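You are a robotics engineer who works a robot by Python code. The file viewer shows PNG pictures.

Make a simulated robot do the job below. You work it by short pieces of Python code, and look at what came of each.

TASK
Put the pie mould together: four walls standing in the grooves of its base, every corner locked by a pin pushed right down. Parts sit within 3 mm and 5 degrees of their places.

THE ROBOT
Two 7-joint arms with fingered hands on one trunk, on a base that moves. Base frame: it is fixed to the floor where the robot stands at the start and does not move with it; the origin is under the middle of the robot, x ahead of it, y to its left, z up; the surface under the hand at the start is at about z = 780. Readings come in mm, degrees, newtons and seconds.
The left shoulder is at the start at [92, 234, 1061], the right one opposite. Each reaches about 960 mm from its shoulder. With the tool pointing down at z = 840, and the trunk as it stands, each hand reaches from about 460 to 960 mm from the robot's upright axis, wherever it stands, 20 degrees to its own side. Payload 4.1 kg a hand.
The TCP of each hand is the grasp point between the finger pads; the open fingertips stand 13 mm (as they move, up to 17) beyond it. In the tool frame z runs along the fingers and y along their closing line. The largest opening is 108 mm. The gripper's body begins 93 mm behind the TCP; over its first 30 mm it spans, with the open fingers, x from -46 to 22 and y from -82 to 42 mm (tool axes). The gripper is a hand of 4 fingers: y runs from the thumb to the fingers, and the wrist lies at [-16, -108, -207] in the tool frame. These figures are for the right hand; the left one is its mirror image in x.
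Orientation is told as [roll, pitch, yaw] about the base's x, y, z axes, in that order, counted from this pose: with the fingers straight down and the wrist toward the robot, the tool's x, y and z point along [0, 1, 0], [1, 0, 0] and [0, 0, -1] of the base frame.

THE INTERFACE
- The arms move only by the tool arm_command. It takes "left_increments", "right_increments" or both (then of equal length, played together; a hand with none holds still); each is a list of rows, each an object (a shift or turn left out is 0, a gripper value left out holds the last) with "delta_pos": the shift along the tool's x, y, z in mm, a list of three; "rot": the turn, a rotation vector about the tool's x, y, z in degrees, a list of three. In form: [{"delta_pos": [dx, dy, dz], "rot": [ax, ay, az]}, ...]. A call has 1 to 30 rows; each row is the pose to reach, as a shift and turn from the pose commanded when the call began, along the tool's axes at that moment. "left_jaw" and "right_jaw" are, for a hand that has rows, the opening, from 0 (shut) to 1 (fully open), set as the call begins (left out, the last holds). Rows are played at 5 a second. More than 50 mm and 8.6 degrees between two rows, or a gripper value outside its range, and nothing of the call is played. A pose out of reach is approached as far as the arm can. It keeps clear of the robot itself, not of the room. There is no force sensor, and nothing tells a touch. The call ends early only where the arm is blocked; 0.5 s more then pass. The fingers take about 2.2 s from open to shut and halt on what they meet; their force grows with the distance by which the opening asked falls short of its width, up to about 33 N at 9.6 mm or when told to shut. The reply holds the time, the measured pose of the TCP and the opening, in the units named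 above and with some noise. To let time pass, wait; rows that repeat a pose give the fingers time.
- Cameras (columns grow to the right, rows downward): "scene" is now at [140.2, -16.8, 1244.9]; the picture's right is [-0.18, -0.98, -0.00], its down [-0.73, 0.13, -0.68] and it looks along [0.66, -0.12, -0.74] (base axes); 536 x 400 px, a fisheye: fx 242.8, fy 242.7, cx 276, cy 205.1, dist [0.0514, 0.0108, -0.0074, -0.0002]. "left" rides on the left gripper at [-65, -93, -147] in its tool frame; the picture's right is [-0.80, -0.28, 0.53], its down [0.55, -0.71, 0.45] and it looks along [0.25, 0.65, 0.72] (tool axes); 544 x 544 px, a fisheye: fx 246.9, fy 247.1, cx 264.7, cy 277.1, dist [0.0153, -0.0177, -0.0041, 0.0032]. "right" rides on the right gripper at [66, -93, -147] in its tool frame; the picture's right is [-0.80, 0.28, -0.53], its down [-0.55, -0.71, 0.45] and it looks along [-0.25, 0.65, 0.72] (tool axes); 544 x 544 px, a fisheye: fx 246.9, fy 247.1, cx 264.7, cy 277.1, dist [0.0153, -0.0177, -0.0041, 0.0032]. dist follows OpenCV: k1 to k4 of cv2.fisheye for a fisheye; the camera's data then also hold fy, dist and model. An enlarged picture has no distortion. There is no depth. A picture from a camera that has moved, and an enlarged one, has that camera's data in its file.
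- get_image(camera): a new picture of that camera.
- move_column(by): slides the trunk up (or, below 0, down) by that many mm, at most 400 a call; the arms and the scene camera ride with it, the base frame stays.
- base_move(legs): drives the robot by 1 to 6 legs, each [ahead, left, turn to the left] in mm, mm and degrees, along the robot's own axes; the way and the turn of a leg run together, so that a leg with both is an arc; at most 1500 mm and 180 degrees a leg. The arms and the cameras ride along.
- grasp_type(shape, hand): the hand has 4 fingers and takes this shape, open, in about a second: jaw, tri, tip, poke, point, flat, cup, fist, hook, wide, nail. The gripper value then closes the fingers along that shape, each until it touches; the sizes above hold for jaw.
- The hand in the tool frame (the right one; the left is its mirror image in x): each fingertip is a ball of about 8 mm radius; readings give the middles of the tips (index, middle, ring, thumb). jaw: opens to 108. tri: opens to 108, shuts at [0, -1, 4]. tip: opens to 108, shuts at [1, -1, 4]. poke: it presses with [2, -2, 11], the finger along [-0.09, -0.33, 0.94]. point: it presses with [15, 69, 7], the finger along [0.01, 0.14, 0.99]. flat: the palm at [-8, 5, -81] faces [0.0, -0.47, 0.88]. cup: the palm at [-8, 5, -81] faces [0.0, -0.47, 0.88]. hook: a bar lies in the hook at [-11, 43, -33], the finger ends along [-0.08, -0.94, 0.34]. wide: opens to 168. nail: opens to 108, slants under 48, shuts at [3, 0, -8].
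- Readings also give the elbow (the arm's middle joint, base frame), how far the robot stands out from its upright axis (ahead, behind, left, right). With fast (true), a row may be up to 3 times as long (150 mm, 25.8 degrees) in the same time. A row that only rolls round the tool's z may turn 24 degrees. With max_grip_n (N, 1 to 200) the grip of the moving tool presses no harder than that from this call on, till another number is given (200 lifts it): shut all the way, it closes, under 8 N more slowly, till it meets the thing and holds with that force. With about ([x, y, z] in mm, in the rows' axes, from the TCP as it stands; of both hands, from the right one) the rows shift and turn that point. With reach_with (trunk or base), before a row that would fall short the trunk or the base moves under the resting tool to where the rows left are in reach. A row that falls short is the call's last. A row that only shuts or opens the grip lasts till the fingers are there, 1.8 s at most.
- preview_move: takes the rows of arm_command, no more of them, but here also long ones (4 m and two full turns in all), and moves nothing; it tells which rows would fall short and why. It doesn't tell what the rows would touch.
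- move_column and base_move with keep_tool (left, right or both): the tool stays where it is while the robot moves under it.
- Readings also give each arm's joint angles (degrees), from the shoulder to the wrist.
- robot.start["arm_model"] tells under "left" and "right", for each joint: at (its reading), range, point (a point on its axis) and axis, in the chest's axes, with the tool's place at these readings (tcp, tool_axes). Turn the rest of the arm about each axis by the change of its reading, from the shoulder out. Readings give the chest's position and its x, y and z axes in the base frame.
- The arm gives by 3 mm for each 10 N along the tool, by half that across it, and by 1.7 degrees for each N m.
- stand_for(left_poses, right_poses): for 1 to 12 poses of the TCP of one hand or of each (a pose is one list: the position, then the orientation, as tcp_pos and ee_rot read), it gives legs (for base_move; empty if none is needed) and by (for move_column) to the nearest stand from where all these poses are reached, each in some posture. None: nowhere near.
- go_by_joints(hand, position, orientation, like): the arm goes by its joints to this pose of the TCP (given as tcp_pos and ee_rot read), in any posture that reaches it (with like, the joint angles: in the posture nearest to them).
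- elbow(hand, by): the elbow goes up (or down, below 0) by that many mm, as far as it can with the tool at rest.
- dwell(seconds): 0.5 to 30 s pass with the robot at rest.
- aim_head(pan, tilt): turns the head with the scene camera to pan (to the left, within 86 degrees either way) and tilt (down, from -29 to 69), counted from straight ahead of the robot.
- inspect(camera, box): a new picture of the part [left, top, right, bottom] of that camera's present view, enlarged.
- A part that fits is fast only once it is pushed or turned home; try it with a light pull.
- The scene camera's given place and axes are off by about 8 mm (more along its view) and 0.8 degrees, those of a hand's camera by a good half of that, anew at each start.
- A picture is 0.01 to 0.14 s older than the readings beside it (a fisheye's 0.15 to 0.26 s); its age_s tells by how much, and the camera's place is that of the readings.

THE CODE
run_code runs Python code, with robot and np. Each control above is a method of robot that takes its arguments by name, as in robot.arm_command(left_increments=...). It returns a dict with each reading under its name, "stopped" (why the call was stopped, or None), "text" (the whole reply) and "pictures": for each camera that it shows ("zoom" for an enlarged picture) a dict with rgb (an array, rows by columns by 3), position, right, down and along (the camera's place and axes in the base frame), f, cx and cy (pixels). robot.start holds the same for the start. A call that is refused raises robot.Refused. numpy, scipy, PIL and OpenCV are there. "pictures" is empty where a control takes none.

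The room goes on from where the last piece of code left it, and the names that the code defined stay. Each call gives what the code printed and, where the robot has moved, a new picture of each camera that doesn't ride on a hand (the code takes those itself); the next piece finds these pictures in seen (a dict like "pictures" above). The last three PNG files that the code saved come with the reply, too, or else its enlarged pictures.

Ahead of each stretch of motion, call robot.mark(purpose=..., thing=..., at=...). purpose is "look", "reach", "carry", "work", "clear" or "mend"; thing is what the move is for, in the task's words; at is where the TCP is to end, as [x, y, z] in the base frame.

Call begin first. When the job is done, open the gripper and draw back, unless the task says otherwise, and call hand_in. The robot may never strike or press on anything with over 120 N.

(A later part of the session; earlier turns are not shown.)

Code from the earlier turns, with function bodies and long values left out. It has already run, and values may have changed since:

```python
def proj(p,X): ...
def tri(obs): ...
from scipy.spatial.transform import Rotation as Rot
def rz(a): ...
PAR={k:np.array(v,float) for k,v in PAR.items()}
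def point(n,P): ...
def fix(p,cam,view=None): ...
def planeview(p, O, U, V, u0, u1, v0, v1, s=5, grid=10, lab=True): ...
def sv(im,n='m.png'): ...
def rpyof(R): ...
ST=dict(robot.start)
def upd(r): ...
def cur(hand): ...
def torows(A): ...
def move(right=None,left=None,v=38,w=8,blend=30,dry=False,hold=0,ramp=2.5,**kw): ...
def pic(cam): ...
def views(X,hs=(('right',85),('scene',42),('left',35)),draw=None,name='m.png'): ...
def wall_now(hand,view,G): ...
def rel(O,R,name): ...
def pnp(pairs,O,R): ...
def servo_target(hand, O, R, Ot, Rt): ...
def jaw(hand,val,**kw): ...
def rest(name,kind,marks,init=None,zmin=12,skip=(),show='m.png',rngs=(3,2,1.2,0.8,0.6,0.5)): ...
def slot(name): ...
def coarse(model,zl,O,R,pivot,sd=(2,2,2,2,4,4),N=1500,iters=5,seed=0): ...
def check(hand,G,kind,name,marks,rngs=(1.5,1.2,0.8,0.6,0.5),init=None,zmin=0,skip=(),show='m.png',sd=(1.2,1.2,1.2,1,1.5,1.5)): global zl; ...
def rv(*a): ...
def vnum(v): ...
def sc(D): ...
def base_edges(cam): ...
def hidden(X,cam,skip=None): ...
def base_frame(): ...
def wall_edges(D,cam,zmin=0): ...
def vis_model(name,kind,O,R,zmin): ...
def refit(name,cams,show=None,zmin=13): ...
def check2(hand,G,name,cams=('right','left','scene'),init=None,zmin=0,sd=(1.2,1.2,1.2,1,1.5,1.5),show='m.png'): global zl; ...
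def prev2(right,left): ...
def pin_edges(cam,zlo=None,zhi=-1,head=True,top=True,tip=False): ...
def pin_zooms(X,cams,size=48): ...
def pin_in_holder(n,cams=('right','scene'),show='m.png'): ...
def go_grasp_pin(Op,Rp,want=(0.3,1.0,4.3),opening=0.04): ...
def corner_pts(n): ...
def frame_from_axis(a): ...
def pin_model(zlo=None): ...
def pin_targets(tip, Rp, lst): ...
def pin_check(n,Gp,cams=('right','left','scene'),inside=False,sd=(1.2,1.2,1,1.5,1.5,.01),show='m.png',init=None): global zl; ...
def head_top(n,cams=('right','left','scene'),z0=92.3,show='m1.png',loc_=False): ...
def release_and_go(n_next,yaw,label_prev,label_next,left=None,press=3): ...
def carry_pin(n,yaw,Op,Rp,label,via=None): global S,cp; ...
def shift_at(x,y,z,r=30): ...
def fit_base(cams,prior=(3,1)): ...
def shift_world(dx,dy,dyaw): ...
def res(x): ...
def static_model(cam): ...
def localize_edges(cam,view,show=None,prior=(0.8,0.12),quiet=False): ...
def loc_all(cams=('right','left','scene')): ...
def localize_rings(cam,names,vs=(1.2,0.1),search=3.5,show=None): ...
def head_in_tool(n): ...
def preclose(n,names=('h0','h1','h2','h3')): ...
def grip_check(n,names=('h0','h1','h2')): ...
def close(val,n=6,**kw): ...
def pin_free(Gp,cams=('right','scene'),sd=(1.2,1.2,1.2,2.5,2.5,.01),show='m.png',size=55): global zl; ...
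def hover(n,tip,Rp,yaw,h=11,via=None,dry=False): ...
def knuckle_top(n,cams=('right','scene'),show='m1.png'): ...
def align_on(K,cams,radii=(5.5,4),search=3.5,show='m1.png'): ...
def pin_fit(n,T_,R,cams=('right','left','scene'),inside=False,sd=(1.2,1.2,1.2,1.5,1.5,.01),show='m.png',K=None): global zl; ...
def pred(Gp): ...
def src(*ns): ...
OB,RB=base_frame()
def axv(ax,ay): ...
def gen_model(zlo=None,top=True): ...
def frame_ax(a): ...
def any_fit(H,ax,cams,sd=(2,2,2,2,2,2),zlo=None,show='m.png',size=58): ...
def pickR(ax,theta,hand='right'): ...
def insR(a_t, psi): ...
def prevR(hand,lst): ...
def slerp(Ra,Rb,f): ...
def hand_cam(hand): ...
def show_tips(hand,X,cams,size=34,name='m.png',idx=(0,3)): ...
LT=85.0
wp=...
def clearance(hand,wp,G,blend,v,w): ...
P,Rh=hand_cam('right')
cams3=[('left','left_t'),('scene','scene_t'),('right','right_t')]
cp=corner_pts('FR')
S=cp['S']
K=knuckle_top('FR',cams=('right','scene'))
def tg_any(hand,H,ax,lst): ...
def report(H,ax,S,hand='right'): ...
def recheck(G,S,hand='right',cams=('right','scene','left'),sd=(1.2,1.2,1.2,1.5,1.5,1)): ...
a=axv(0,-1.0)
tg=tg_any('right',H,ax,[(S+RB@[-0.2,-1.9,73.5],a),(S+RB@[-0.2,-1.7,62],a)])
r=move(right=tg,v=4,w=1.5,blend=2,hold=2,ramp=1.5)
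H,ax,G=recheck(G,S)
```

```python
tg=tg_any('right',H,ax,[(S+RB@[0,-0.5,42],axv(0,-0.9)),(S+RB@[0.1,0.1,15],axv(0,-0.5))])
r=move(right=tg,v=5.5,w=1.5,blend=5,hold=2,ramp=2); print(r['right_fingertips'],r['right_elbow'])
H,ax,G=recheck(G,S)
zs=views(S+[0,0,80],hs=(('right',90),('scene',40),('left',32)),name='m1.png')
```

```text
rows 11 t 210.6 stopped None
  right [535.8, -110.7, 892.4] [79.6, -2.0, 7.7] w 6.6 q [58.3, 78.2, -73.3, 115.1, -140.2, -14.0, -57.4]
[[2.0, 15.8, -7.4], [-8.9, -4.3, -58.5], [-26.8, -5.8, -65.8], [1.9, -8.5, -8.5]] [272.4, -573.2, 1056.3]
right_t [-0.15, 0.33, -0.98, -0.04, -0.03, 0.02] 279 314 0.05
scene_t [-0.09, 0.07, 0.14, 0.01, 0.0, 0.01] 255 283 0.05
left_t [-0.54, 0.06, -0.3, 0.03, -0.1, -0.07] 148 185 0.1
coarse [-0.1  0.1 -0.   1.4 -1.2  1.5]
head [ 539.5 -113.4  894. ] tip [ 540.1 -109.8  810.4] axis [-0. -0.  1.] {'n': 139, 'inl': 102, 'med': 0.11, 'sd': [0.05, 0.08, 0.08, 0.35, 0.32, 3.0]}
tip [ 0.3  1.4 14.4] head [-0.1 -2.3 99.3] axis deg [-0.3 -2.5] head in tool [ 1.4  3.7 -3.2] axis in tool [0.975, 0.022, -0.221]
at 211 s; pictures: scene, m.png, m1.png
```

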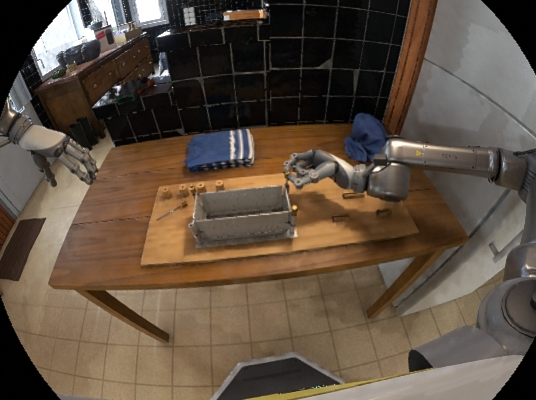

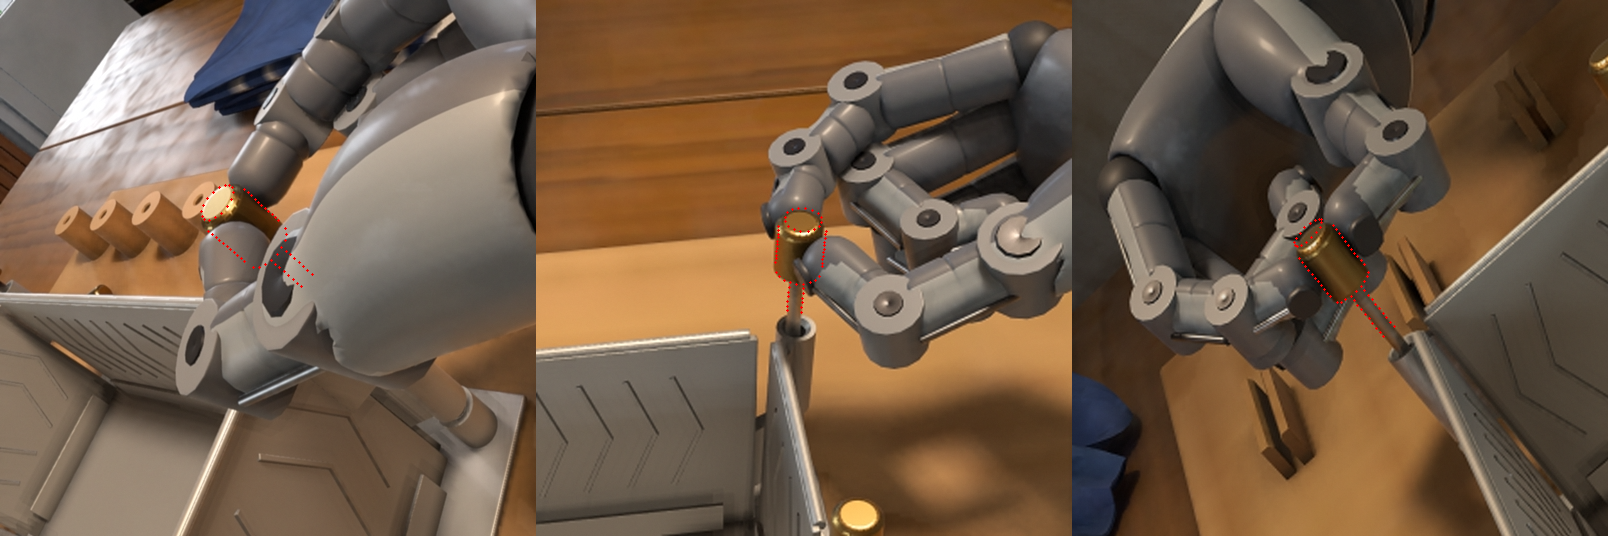

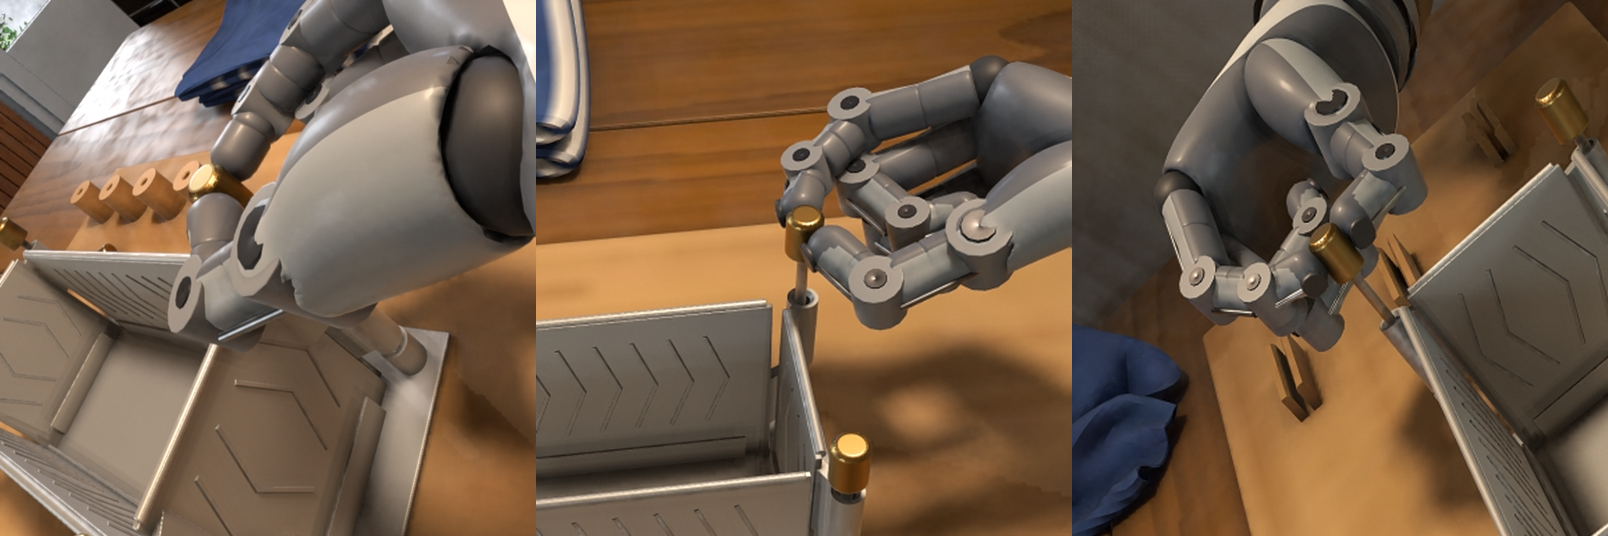

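```python
p,R=cur('right')
r=move(right=[(p+RB@[0,1.2,-8],R),(p+RB@[0,1.6,-19],R)],v=4.5,blend=3,hold=2,ramp=1.5); print(r['right_fingertips'])
H,ax,G=recheck(G,S,sd=(1.2,1.2,2,1,1,1))
print('head top',(RB.T@(H+ax*8.6-S)).round(1))
zs=views(S+[0,0,75],hs=(('right',60),('scene',22),('left',20)),name='m1.png')
```

```text
rows 6 t 212.2 stopped None
  right [535.5, -109.5, 872.3] [79.6, -2.0, 7.7] w 6.4 q [55.7, 76.4, -72.6, 113.7, -140.5, -14.5, -59.3]
[[1.6, 15.1, -6.8], [-8.9, -4.3, -58.5], [-26.8, -5.8, -65.8], [2.0, -7.8, -9.1]]
right_t [0.07, 0.0, -0.16, 0.05, -0.13, -0.01] 262 288 0.05
scene_t [-0.08, 0.06, 0.11, 0.0, -0.0, 0.01] 266 281 0.06
left_t [-0.42, -0.12, -0.3, 0.02, -0.11, -0.04] 142 186 0.09
coarse [-0.2  1.9  3.2 -2.  -0.4  2.4]
head [ 539.7 -109.8  878.8] tip [ 541.6 -108.3  795.2] axis [-0. -0.  1.] {'n': 113, 'inl': 66, 'med': 0.19, 'sd': [0.16, 0.15, 0.11, 0.7, 0.77, 3.0]}
tip [ 1.7  2.9 -0.8] head [-0.1  1.4 84.1] axis deg [-1.2 -1.1] head in tool [ 5.3  4.1 -1.9] axis in tool [0.981, 0.012, -0.193]
head top [-0.3  1.2 92.7]
at 212 s; pictures: scene, m.png, m1.png
```

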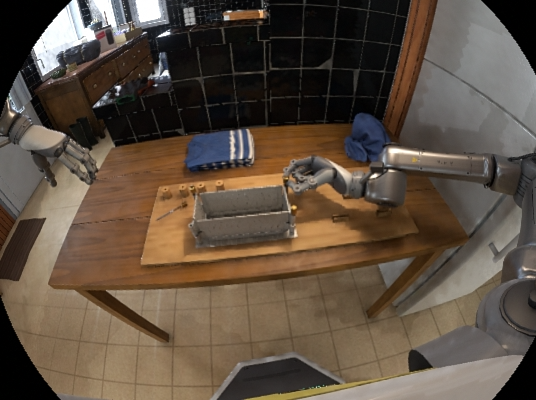

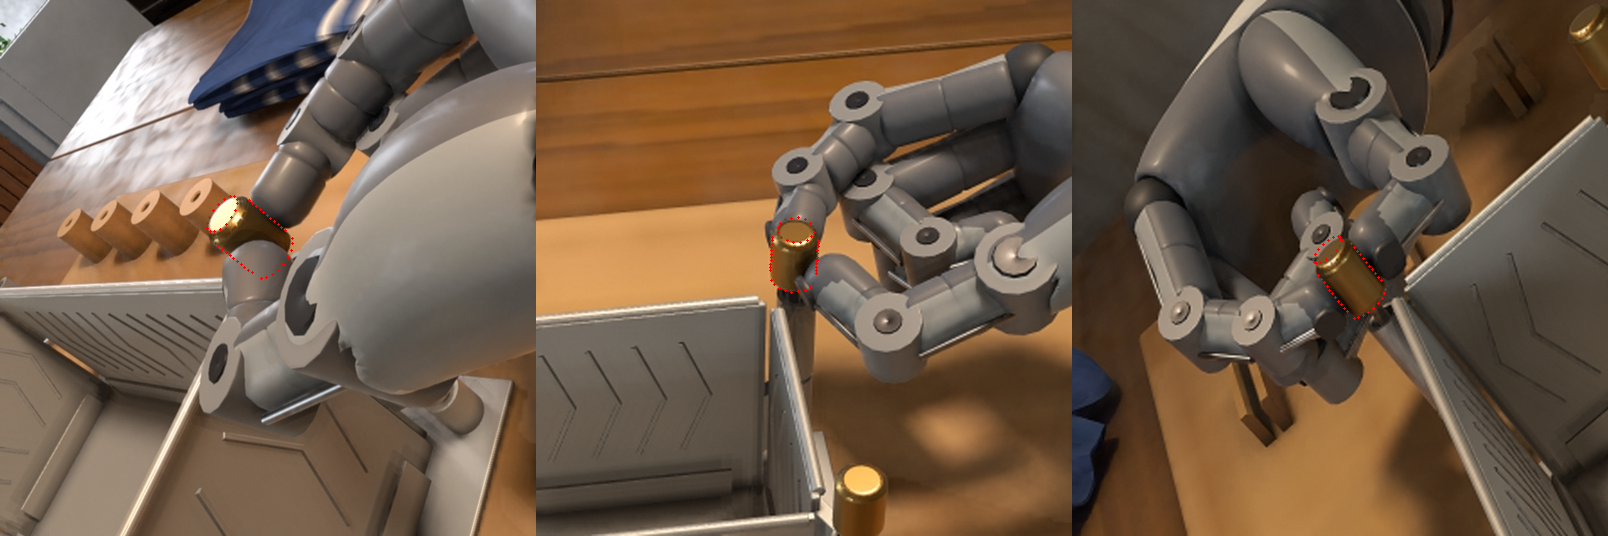

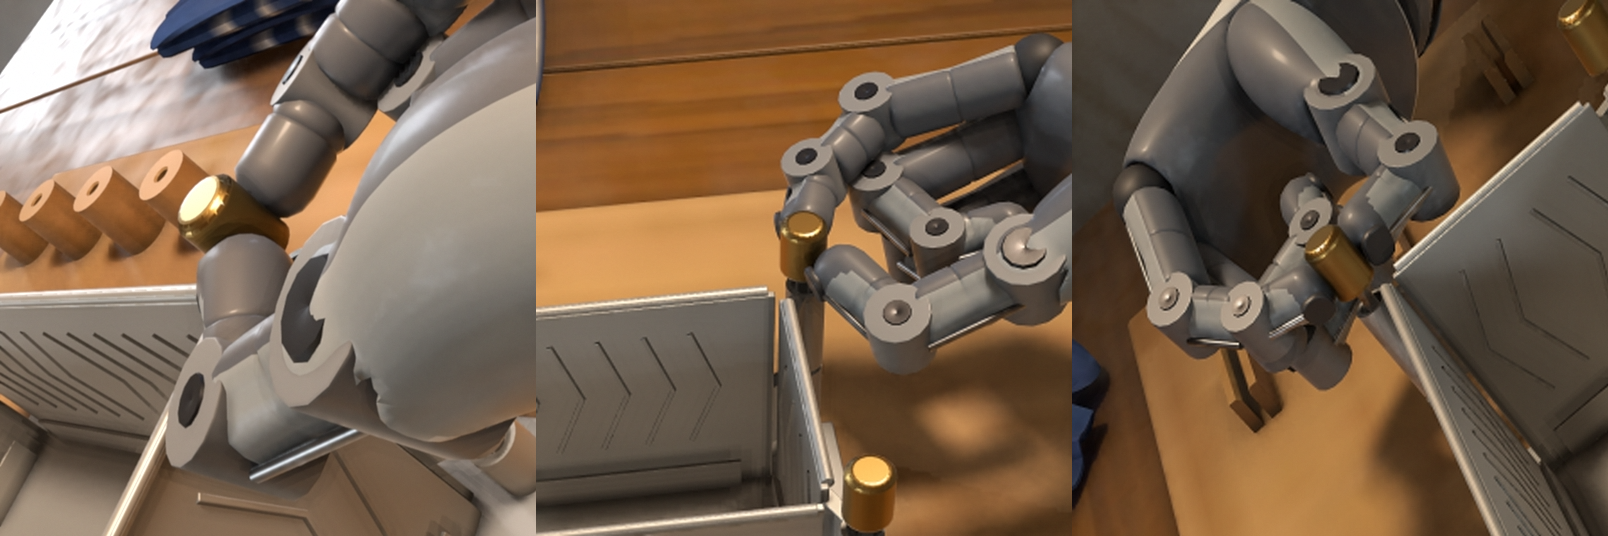

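```python
p,R=cur('right')
robot.mark(purpose='clear',thing='far right pin',at=(p+[20,-150,110]).round(1).tolist())
r=upd(robot.arm_command(right_increments=torows([np.zeros(6)]*4),right_jaw=0.22,max_grip_n=200)); print(r['right_width'],r['right_fingertips'],r['right_tcp_pos'])
loc_all()
P,Rh=hand_cam('right')
ZH={}
ims=[]
for cam in ('scene','left'):
    z=pin_zooms(P+Rh@[0,-5,-55],(cam,),95)[0]; ZH[cam]=z
ZH['pose']=(P,Rh)
z=ZH['scene']
a=planeview(z,P+Rh@[8,0,0],Rh[:,1],-Rh[:,2],-90,80,-15,130,s=5)
b=planeview(ZH['left'],P+Rh@[0,0,-30],Rh[:,1],Rh[:,0],-90,80,-70,40,s=5)
sv(a,'m.png'); sv(b,'m1.png')
HB,axB=any_fit(np.array([588,149,798.7]),np.array([37,-75,4.5]),('scene','left','right'),show='m2.png')
```

```text
24.3 [[1.9, 20.2, -6.6], [-8.5, -3.9, -51.0], [-27.3, -8.1, -59.6], [-0.5, -20.5, -9.1]] [535.5, -109.4, 872.3]
right_t [0.14, -0.16, -0.16, 0.01, -0.12, -0.0] 254 270 0.05
left_t [-0.52, 0.02, -0.3, 0.03, -0.1, -0.06] 159 194 0.1
scene_t [-0.08, -0.02, 0.31, 0.0, -0.0, -0.0] 261 281 0.05
coarse [-1.1  0.1  0.9 -0.7 -1.4  0.3]
head [587.1 148.4 799. ] tip [552.2 224.3 794.2] axis [ 0.4 -0.9  0.1] {'n': 315, 'inl': 256, 'med': 0.1, 'sd': [0.06, 0.09, 0.07, 1.25, 2.72, 0.19]}
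at 214 s; pictures: scene, m.png, m1.png, m2.png
```

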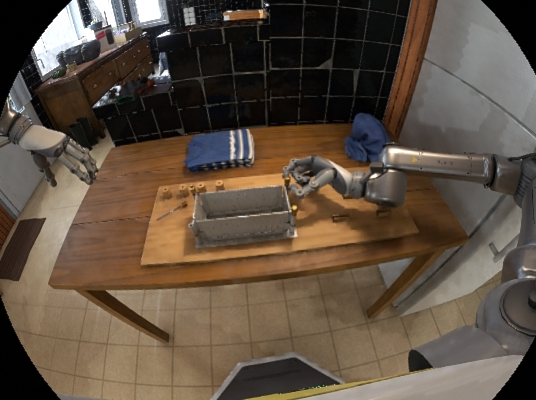

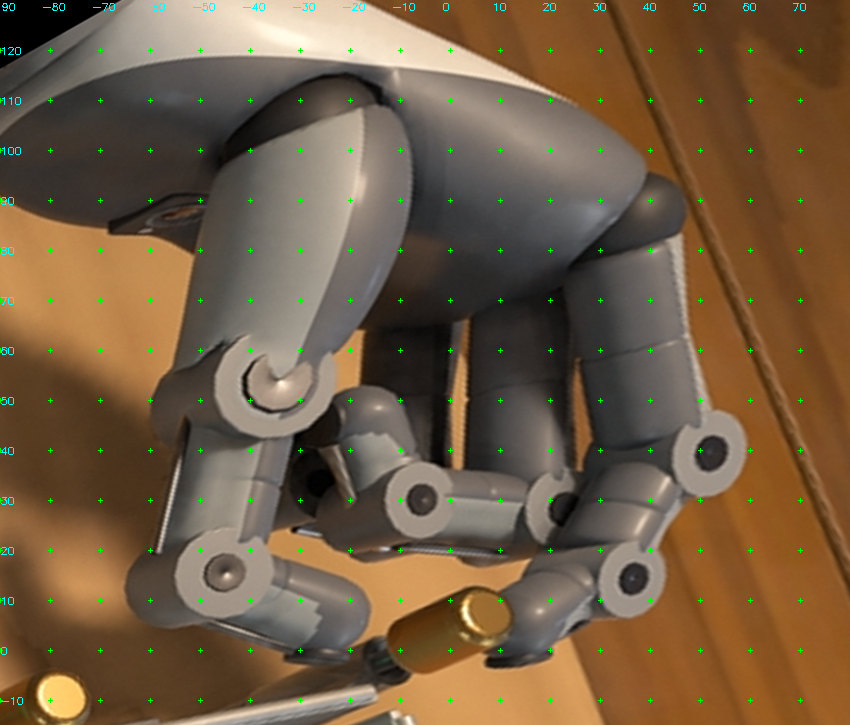

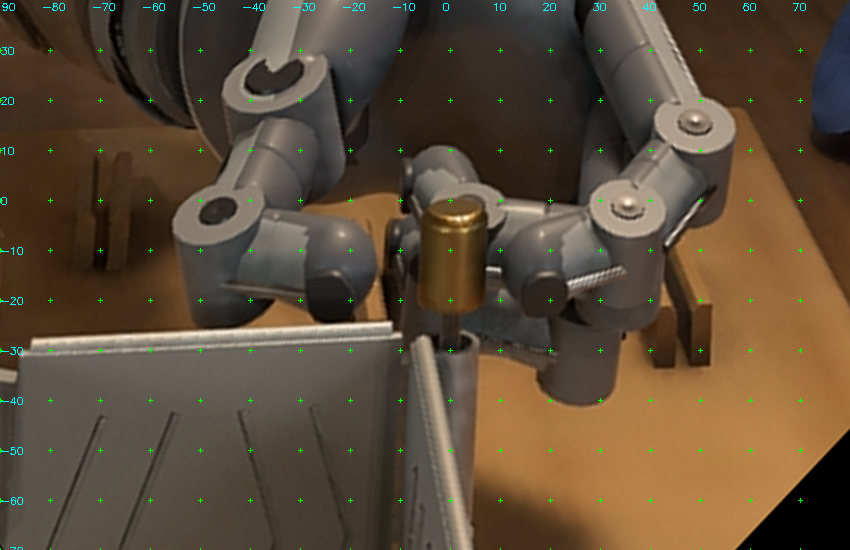

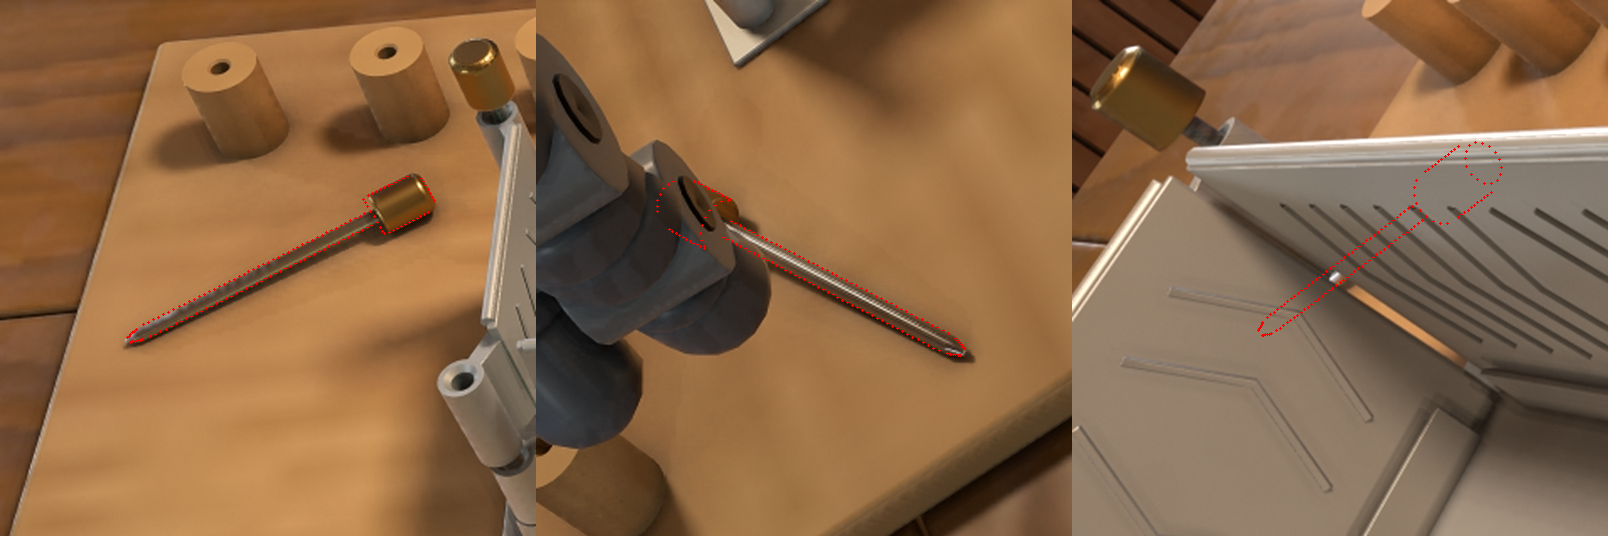

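```python
P,Rh=ZH['pose']
def triP(a,b):
    Xa=P+Rh@[8,a[0],-a[1]]; Xb=P+Rh@[b[1],b[0],-30]
    X,e=tri([(ZH['scene'],*proj(ZH['scene'],Xa)[0]),(ZH['left'],*proj(ZH['left'],Xb)[0])]); return (Rh.T@(X-P)).round(1),e
for n,a,b in (('tIP',(-44.8,15.6),(-46.6,-2.2)),('tMCP',(-34.2,53.8),(-35.2,25)),('iDIP',(36.6,14.4),(35.4,-.8)),('iPIP',(52.2,39.4),(49.2,15.6))): print(n,triP(a,b))
print('scene in tool',Rh.T@(ZH['scene']['position']-P),'left in tool',Rh.T@(ZH['left']['position']-P))
print(pickR(axB,0,'left'),rpyof(pickR(axB,0,'left')))
loc=planeview(pin_zooms(np.array([585,160,800.]),('scene',),110)[0],np.array([0,0,799.]),np.array([0,-1.,0]),np.array([1.,0,0]),-250,-80,500,680,s=5); sv(loc,'m.png')
print(point('FL',PAR),PAR['h0'],PAR['h1'],PAR['h2'])
head_top('FR',cams=('scene','left','right')); head_top('NR',cams=('scene','left')); head_top('FL',cams=('scene','left','right'))
```

```text
tIP (array([  6.4, -43.8, -15.8]), [0.2, 0.2])
tMCP (array([ 13.1, -38.6, -52. ]), [0.2, 0.2])
iDIP (array([  8.4,  36.1, -14.3]), [0.0, 0.0])
iPIP (array([ 10.8,  49.2, -38.5]), [0.1, 0.1])
scene in tool [ 409.9 -362.6   79.1] left in tool [337.2  57.5 540.9]
[[-0.4  0.9  0. ]
 [ 0.9  0.4  0. ]
 [ 0.   0.  -1. ]] [ 0.   0.  24.8]
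[552.3  98.6 805.9] [633.3 198.9 822.1] [630.4 149.  822.1] [627.5  99.2 822. ]
coarse [-0.4 -1.7 -0.7 -0.   0.   0. ]
FR head top rel. socket floor [-0.06, -1.79, 91.76] {'n': 87, 'inl': 63, 'med': 0.14, 'sd': [0.09, 0.1, 0.11, 0.28, 0.28, 0.3]}
coarse [-1.1 -1.  -0.1  0.  -0.  -0. ]
NR head top rel. socket floor [-0.86, -0.95, 92.39] {'n': 57, 'inl': 43, 'med': 0.11, 'sd': [0.12, 0.1, 0.13, 0.29, 0.29, 0.3]}
coarse [-0.4  3.4 -0.   0.  -0.  -0. ]
FL head top rel. socket floor [-0.51, 4.0, 92.33] {'n': 93, 'inl': 70, 'med': 0.12, 'sd': [0.08, 0.13, 0.09, 0.29, 0.28, 0.3]}
at 214 s; pictures: m.png, m1.png
```

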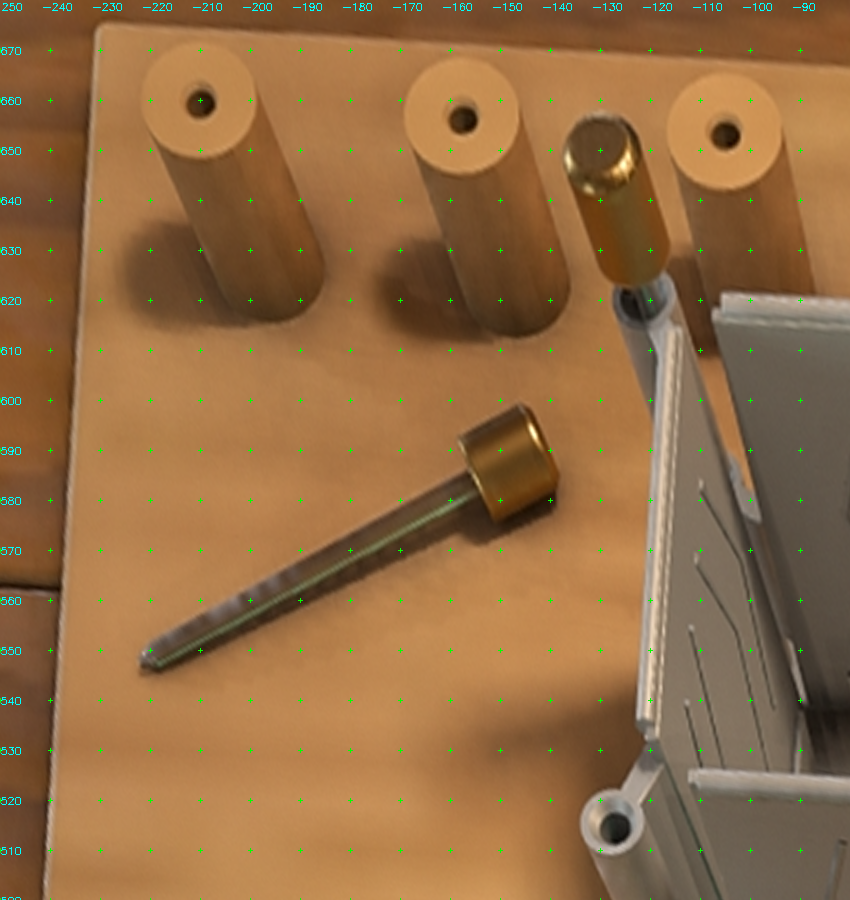

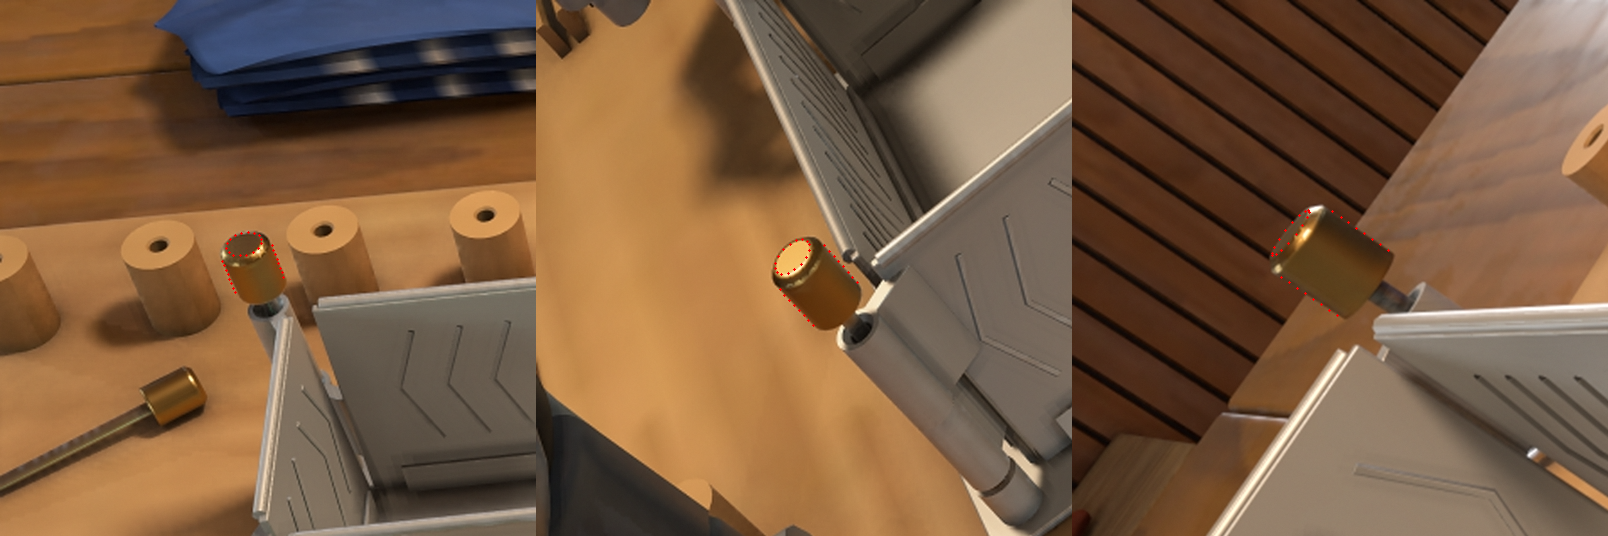

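```python
def cylpts(c,a,r,h):
    a=np.array(a,float); a/=np.linalg.norm(a); u=np.cross(a,[0.03,0.2,1]); u/=np.linalg.norm(u); w=np.cross(a,u); t=np.linspace(0,2*np.pi,24,endpoint=False)
    return np.vstack([np.array(c)+a*s+rr*(np.outer(np.cos(t),u)+np.outer(np.sin(t),w)) for s in np.linspace(-h,h,7) for rr in (r,r/2,0)])
def link(a,b,r): a=np.array(a,float);b=np.array(b,float); return cylpts((a+b)/2,b-a,r,np.linalg.norm(b-a)/2)
HM={'tIP':cylpts((-3,-44.5,-14.5),(1,.1,-.15),9.5,9.7),'tMCP':cylpts((1.7,-39.5,-50),(1,.1,-.15),11.5,11.7),'thenar':link((3,-38,-62),(4,-25,-110),19),
    'iDIP':cylpts((1,36,-14),(1,0,0),7,8),'imid':link((1,36,-14),(2.3,49.3,-38),8),'iPIP':cylpts((2.3,49.3,-38),(1,0,0),8,8.7),'idist':link((1.9,20,-7),(1,36,-14),7.5),
    'mPIP':cylpts((-10,33,-31),(1,0,0),8.5,8.7),'rPIP':cylpts((-28,30,-36),(1,0,0),8.5,8.7),
    'body':np.array([[x,y,z] for x in np.linspace(-46,22,12) for y in np.linspace(-82,42,20) for z in (-93,-108,-123)])}
FLp=np.array([552.3,101.5])
def dist_obs(X):
    out={}
    def cyl(c,r,zt): return np.min(np.hypot(np.maximum(np.linalg.norm(X[:,:2]-c,axis=1)-r,0),np.maximum(X[:,2]-zt,0)))
    out['h1']=cyl(PAR['h1'][:2],11,822); out['h0']=cyl(PAR['h0'][:2],11,822); out['FL']=cyl(FLp,7.2,887)
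    t=(X-OB)@RB; out['wall']=np.min(np.linalg.norm(np.maximum(np.abs(t-[0,0,38])-[45,104,38],0),axis=1))
    return out
def pickB(s,th,dl):
    R=rz(dl)@pickR(axB,th,'left'); mid=np.r_[(HB-axB*s)[:2],800.8]; return mid-R@[-1.3,0,-8.3],R
for s,th,dl in ((0,0,0),(3,0,0),(3,0,5),(3,-5,5),(2,-5,8),(2,-8,8),(2,-5,12),(1,-8,12),(3,-3,8)):
    Pk,Rk=pickB(s,th,dl); res=[]
    for n,M in HM.items():
        o=dist_obs(Pk+(M*[-1,1,1])@Rk.T); k=min(o,key=o.get); res.append((round(o[k],1),n,k))
    print((s,th,dl),sorted(res)[:4])
cpN=corner_pts('NL'); SN=cpN['S']
Pk,Rk=pickB(2.5,-5,8)
for psi in (-10,5,20):
    Ri=insR(Rk.T@axB,psi)
    lst=[(Pk+[0,30,140],slerp(cur('left')[1],Rk,0.6)),(Pk+[0,0,110],Rk),(Pk,Rk),(Pk+[0,10,110],Rk),((Pk+SN)/2+[0,20,185],slerp(Rk,Ri,0.6)),(SN+[0,0,175],Ri),(SN+[0,0,130],Ri),(SN+[0,0,80],Ri)]
    print(psi,rpyof(Ri),'wrist',SN+[0,0,80]+Ri@[16,-108,-207],prevR('left',lst).split('\n')[0])
q=fix(pic('scene'),'scene','scene_t')
sv(planeview(q,np.array([0,0,780.]),np.array([0,-1.,0]),np.array([1.,0,0]),-520,0,280,700,s=1.6,grid=40))
```

```text
(0, 0, 0) [(np.float64(0.0), 'iDIP', 'h1'), (np.float64(0.0), 'idist', 'h1'), (np.float64(0.0), 'imid', 'h1'), (np.float64(0.4), 'body', 'FL')]
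(3, 0, 0) [(np.float64(1.5), 'imid', 'h1'), (np.float64(1.9), 'iDIP', 'h1'), (np.float64(2.1), 'iPIP', 'h1'), (np.float64(2.8), 'idist', 'h1')]
(3, 0, 5) [(np.float64(0.0), 'body', 'FL'), (np.float64(3.4), 'thenar', 'FL'), (np.float64(4.3), 'iPIP', 'h0'), (np.float64(5.0), 'imid', 'h1')]
(3, -5, 5) [(np.float64(2.8), 'iPIP', 'h0'), (np.float64(5.2), 'iDIP', 'h1'), (np.float64(5.8), 'imid', 'h1'), (np.float64(6.1), 'body', 'FL')]
(2, -5, 8) [(np.float64(2.2), 'body', 'FL'), (np.float64(2.4), 'iPIP', 'h0'), (np.float64(4.9), 'thenar', 'FL'), (np.float64(5.3), 'imid', 'h0')]
(2, -8, 8) [(np.float64(1.7), 'iPIP', 'h0'), (np.float64(4.6), 'imid', 'h0'), (np.float64(6.1), 'iDIP', 'h1'), (np.float64(6.7), 'body', 'FL')]
(2, -5, 12) [(np.float64(0.0), 'body', 'FL'), (np.float64(2.2), 'iPIP', 'h0'), (np.float64(2.8), 'thenar', 'FL'), (np.float64(3.8), 'imid', 'h0')]
(1, -8, 12) [(np.float64(1.9), 'body', 'FL'), (np.float64(1.9), 'iPIP', 'h0'), (np.float64(3.9), 'imid', 'h0'), (np.float64(4.1), 'thenar', 'FL')]
(3, -3, 8) [(np.float64(0.2), 'body', 'FL'), (np.float64(2.5), 'iPIP', 'h0'), (np.float64(4.1), 'thenar', 'FL'), (np.float64(5.2), 'imid', 'h0')]
-10 [-91.6   8.  -10. ] wrist [390.  326.3 868. ] every row is in reach
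5 [-91.6   8.    5. ] wrist [334.9 300.  868. ] left hand would fall short: row 6 (row 6: joint 4, 7 at its end (1 is at the shoulder); short by 72.0 mm and 39.0 degrees; another posture of the arm reaches the last pose; with reach_with the robot looks for a place from which the rows are in reach)
20 [-91.6   8.   20. ] wrist [288.5 260.3 868. ] left hand would fall short: row 5, 6, 7, 8 (row 5: joint 4, 6 at its end (1 is at the shoulder); short by 45.0 mm and 27.0 degrees; another posture of the arm reaches the last pose; with reach_with the robot looks for a place from which the rows are in reach)
at 214 s; pictures: scene, m.png
```

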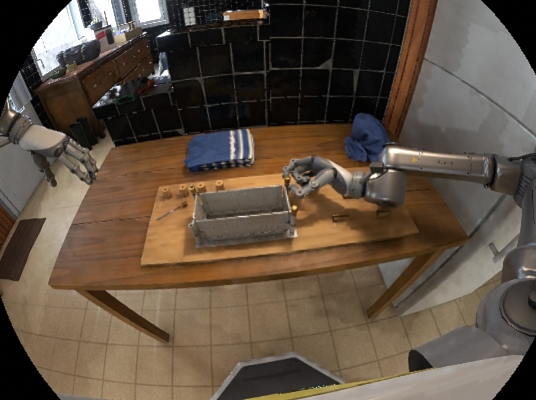

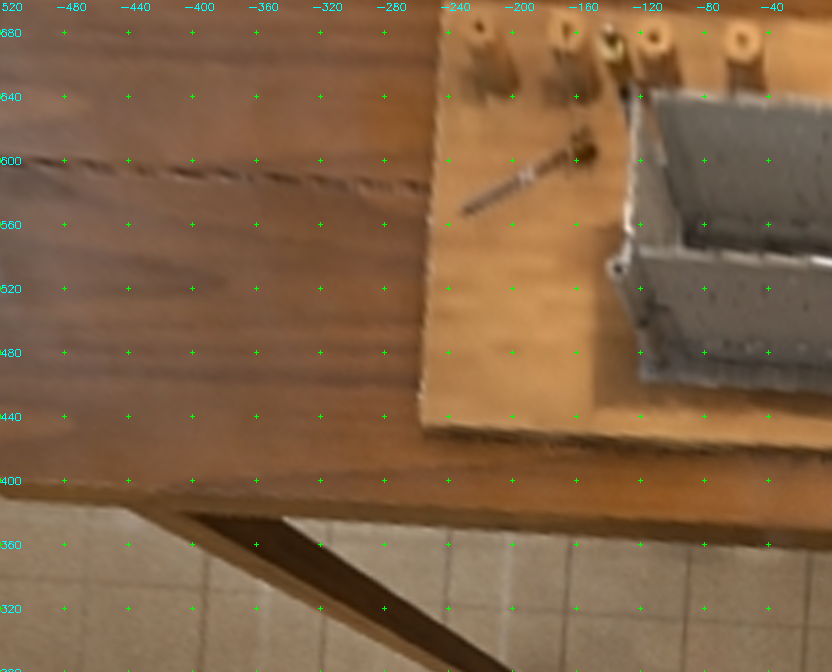

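```python
p,R=cur('right')
r=move(right=[(p+[3,-30,12],R),(p+[25,-125,120],R)],v=26,blend=20)
Pk,Rk=pickB(3,-5,4)
robot.mark(purpose='reach',thing='pin lying left of the mould',at=Pk.round(1).tolist())
r=upd(robot.grasp_type(shape='nail',hand='left'))
p,R=cur('left')
wp=[(Pk+[0,45,135],slerp(R,Rk,0.88)),(Pk+[0,6,85],Rk),(Pk+[0,3,48],Rk)]
move(left=wp,blend=[40,15],v=26,w=7.5,dry=True)
r=move(left=wp,blend=[40,15],v=26,w=7.5,left_jaw=0.205,hold=2); print(r['left_fingertips'],r['left_elbow'])
loc_all(('scene','right'))
localize_rings('left',['h0','h1','h2','h3'],show='m1.png')
P,Rh=hand_cam('left'); print(P)
tips=show_tips('left',P-[0,0,0],('left','scene','right'),70); print(tips)
```

```text
rows 10 t 217.3 stopped None
  right [561.6, -232.0, 991.7] [79.6, -2.0, 7.7] w 24.3 q [79.0, 93.9, -87.0, 109.7, -157.1, -30.3, -27.0]
21 rows: every row is in reach
left fingertips at the last pose, as now bent (base frame): [[640.0, 185.0, 837.0], [576.0, 165.0, 885.0], [564.0, 179.0, 895.0], [530.0, 132.0, 838.0]]
rows 21 t 223.3 stopped None
  left [585.8, 154.6, 839.8] [-4.7, 0.3, 29.1] w 21.7 q [67.6, 53.8, -69.5, 132.5, 46.0, -103.8, 117.7]
[[-1.6, 18.2, -7.3], [9.8, -4.2, -50.9], [26.6, -7.7, -59.5], [0.0, -19.3, -8.7]] [396.6, 466.3, 1017.5]
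scene_t [-0.09, 0.06, 0.09, 0.0, 0.0, 0.01] 218 246 0.05
right_t [-0.26, 0.54, -1.26, -0.02, -0.09, 0.01] 316 344 0.05
left rings [-0.61, 0.79, -2.02, -0.1, -0.16, -0.11] [3.1, 0.59, 0.21, 0.16]
[584.2 154.7 842.2]
[[600.6 162.8 849.5]
 [567.  145.9 851. ]]
at 223 s; pictures: scene, m1.png, m.png
```

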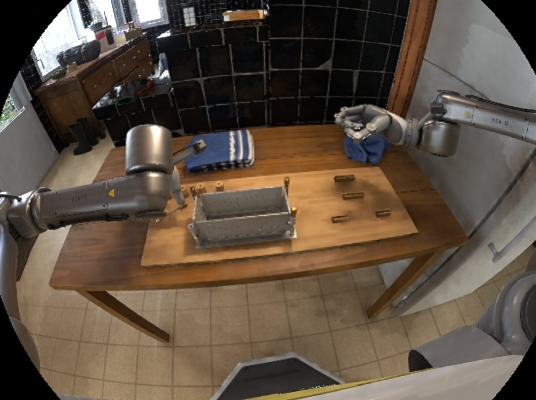

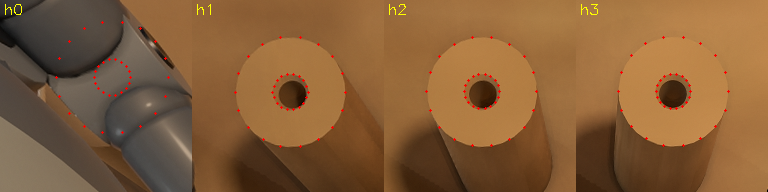

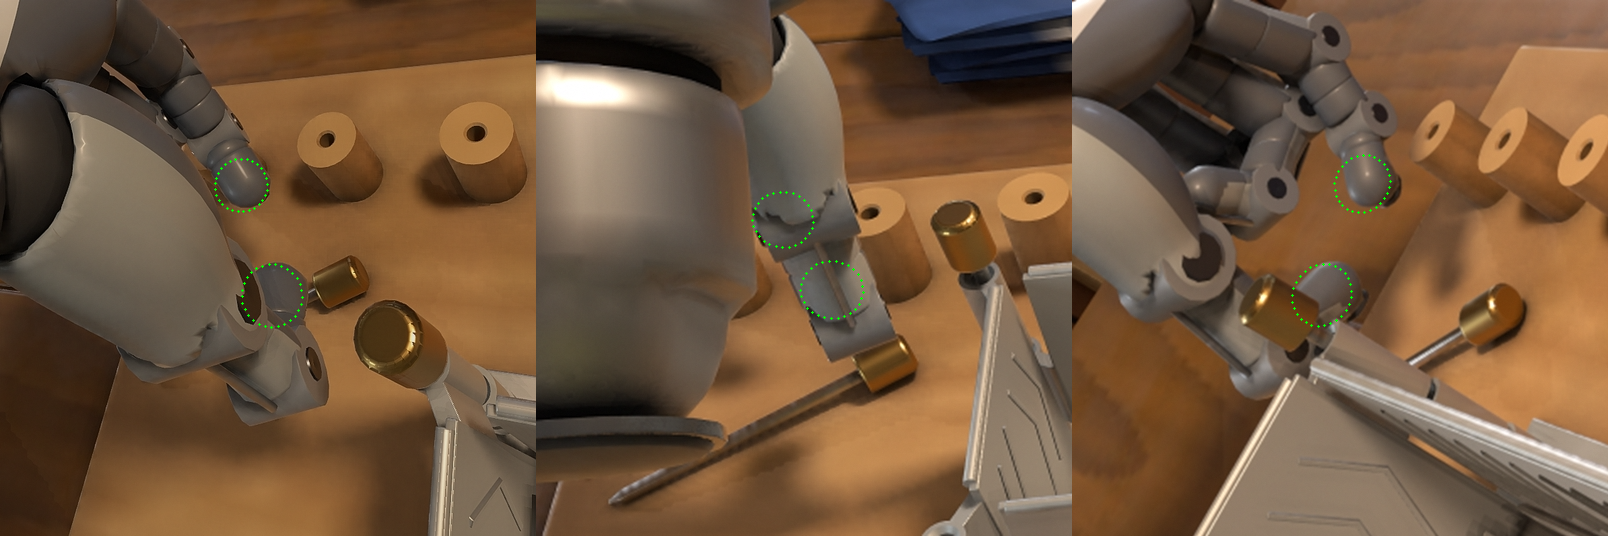

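```python
localize_rings('left',['h1','h2','h3'])
P,Rh=hand_cam('left'); print(P,ST['left_tcp_pos'])
Hc,axc=any_fit(HB,axB,('left','scene','right'),sd=(1,1,1,1,1,1),show='m1.png')
tips=show_tips('left',P-[0,0,0],('left','right'),45); print(tips)
localize_edges('left','left_t',prior=(0.7,0.1)); print(hand_cam('left')[0])
localize_rings('left',['h1','h2','h3'])
```

```text
left rings [-0.49, 0.82, -0.64, 0.0, -0.01, 0.04] [0.02, 0.01, 0.04]
[585.2 154.9 841.1] [585.8, 154.6, 839.8]
coarse [-0.  -0.2  0.7  0.4  2.6 -2.2]
head [587.7 147.5 798.9] tip [548.4 221.4 798.2] axis [ 0.5 -0.9  0. ] {'n': 310, 'inl': 205, 'med': 0.16, 'sd': [0.09, 0.12, 0.12, 1.44, 2.64, 0.19]}
[[601.6 162.9 848.4]
 [568.  146.2 849.8]]
left_t [-0.21, 0.59, -0.18, -0.05, -0.06, -0.02] 151 171 0.1
[585.4 155.  840.7]
left rings [-0.49, 0.82, -0.64, 0.0, -0.01, 0.04] [0.02, 0.01, 0.04]
at 223 s; pictures: m1.png, m.png
```

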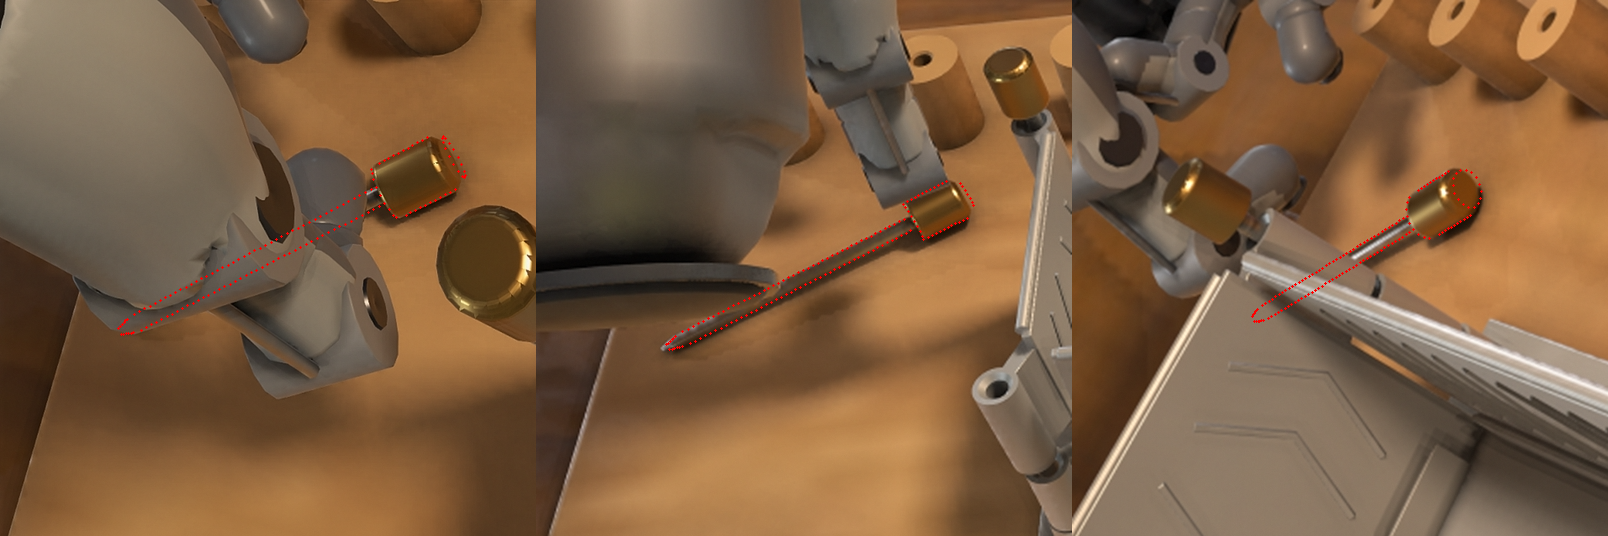

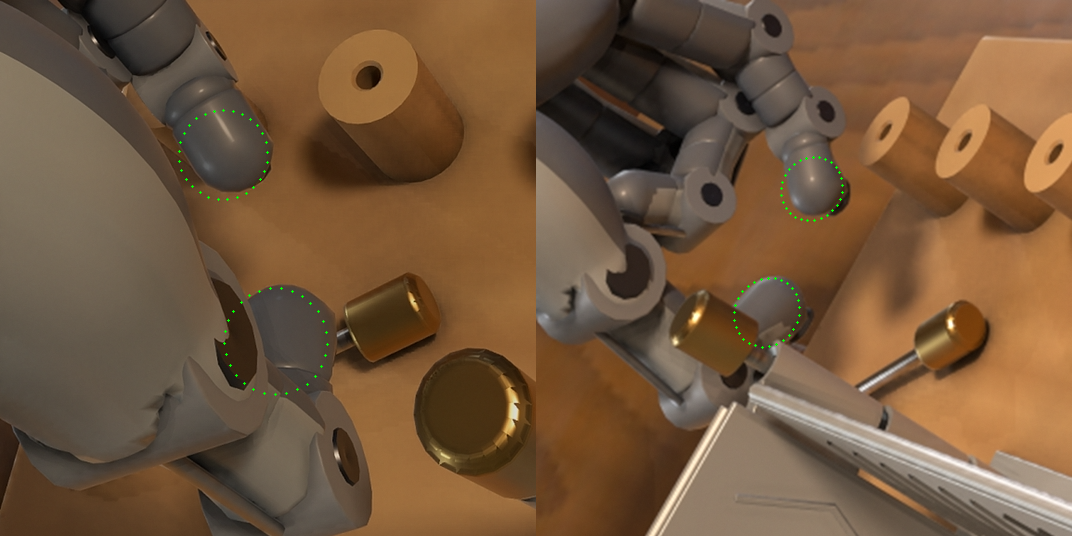

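```python
p,R=cur('left'); d=np.array([0.8,-2.8,-48.3])
r=move(left=[(p+d*[1,1,0.4],R),(p+d+[0,0,9],R)],v=8,blend=8,hold=2,ramp=2); print(r['left_fingertips'])
localize_rings('left',['h1','h2','h3']); P,Rh=hand_cam('left'); print(P)
tips=show_tips('left',np.array([595,150,815.]),('left','right','scene'),60); print(tips, Rh.T@(HB-tips.mean(0)))
for n,M in HM.items():
    o=dist_obs(P-[0,0,9]+(M*[-1,1,1])@Rh.T); k=min(o,key=o.get); print(n,k,round(o[k],1),end='; ')
```

```text
rows 7 t 225.2 stopped None
  left [587.1, 151.9, 801.1] [-4.7, 0.3, 29.1] w 21.7 q [64.1, 52.2, -72.5, 130.5, 40.2, -101.6, 117.9]
[[-1.6, 18.2, -7.3], [9.8, -4.2, -50.9], [26.6, -7.7, -59.5], [0.0, -19.3, -8.7]]
left rings [-0.82, 1.88, -1.27, -0.02, -0.02, 0.03] [0.03, 0.01, 0.03]
[586.9 153.4 801.3]
[[603.4 161.4 808.6]
 [569.8 144.7 810. ]] [-3.5 -1.7 10.6]
tIP FL 14.6; tMCP FL 11.6; thenar FL 9.8; iDIP h1 5.6; imid h0 4.4; iPIP h0 1.4; idist h1 6.6; mPIP h0 10.0; rPIP h0 14.0; body FL 7.0;
at 225 s; pictures: scene, m.png
```

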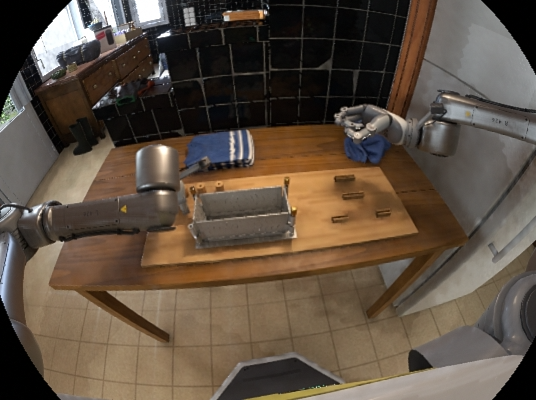

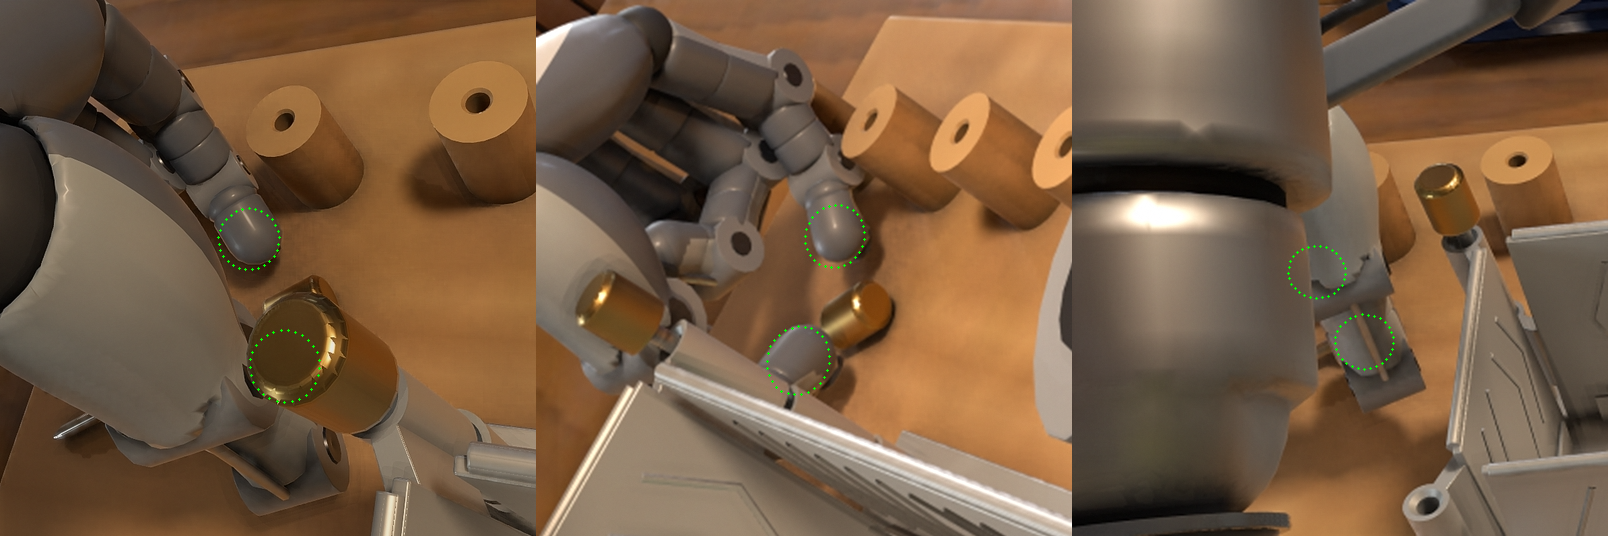

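```python
p,R=cur('left'); d=np.array([-1.2,-2.4,-8.3])
r=move(left=[(p+d*[1,1,0.4],R),(p+d,R)],v=4,blend=3,hold=2,ramp=1.5); print(r['left_fingertips'])
localize_rings('left',['h1','h2','h3']); P,Rh=hand_cam('left'); print(P)
tips=show_tips('left',HB,('left','right'),36); print(tips, Rh.T@(HB-tips.mean(0)))
for n,M in HM.items():
    o=dist_obs(P+(M*[-1,1,1])@Rh.T); k=min(o,key=o.get); print(n,k,round(o[k],1),end='; ')
```

```text
rows 4 t 226.6 stopped None
  left [586.8, 150.4, 793.3] [-4.7, 0.3, 29.1] w 21.7 q [63.4, 51.5, -73.1, 130.1, 39.1, -101.5, 118.2]
[[-1.2, 19.7, -7.4], [9.8, -4.2, -50.9], [26.6, -7.7, -59.5], [0.0, -19.3, -8.7]]
left rings [-1.25, 1.03, -0.32, -0.01, -0.03, 0.01] [0.03, 0.02, 0.0]
[585.8 151.1 793.7]
[[603.3 160.2 801.1]
 [568.6 142.3 802.5]] [-2.8 -0.3  3. ]
tIP FL 12.7; tMCP FL 9.5; thenar FL 7.5; iDIP h1 4.1; imid h1 4.8; iPIP h0 4.1; idist h1 5.3; mPIP h0 12.2; rPIP h0 16.1; body FL 5.8;
at 227 s; pictures: scene, m.png
```

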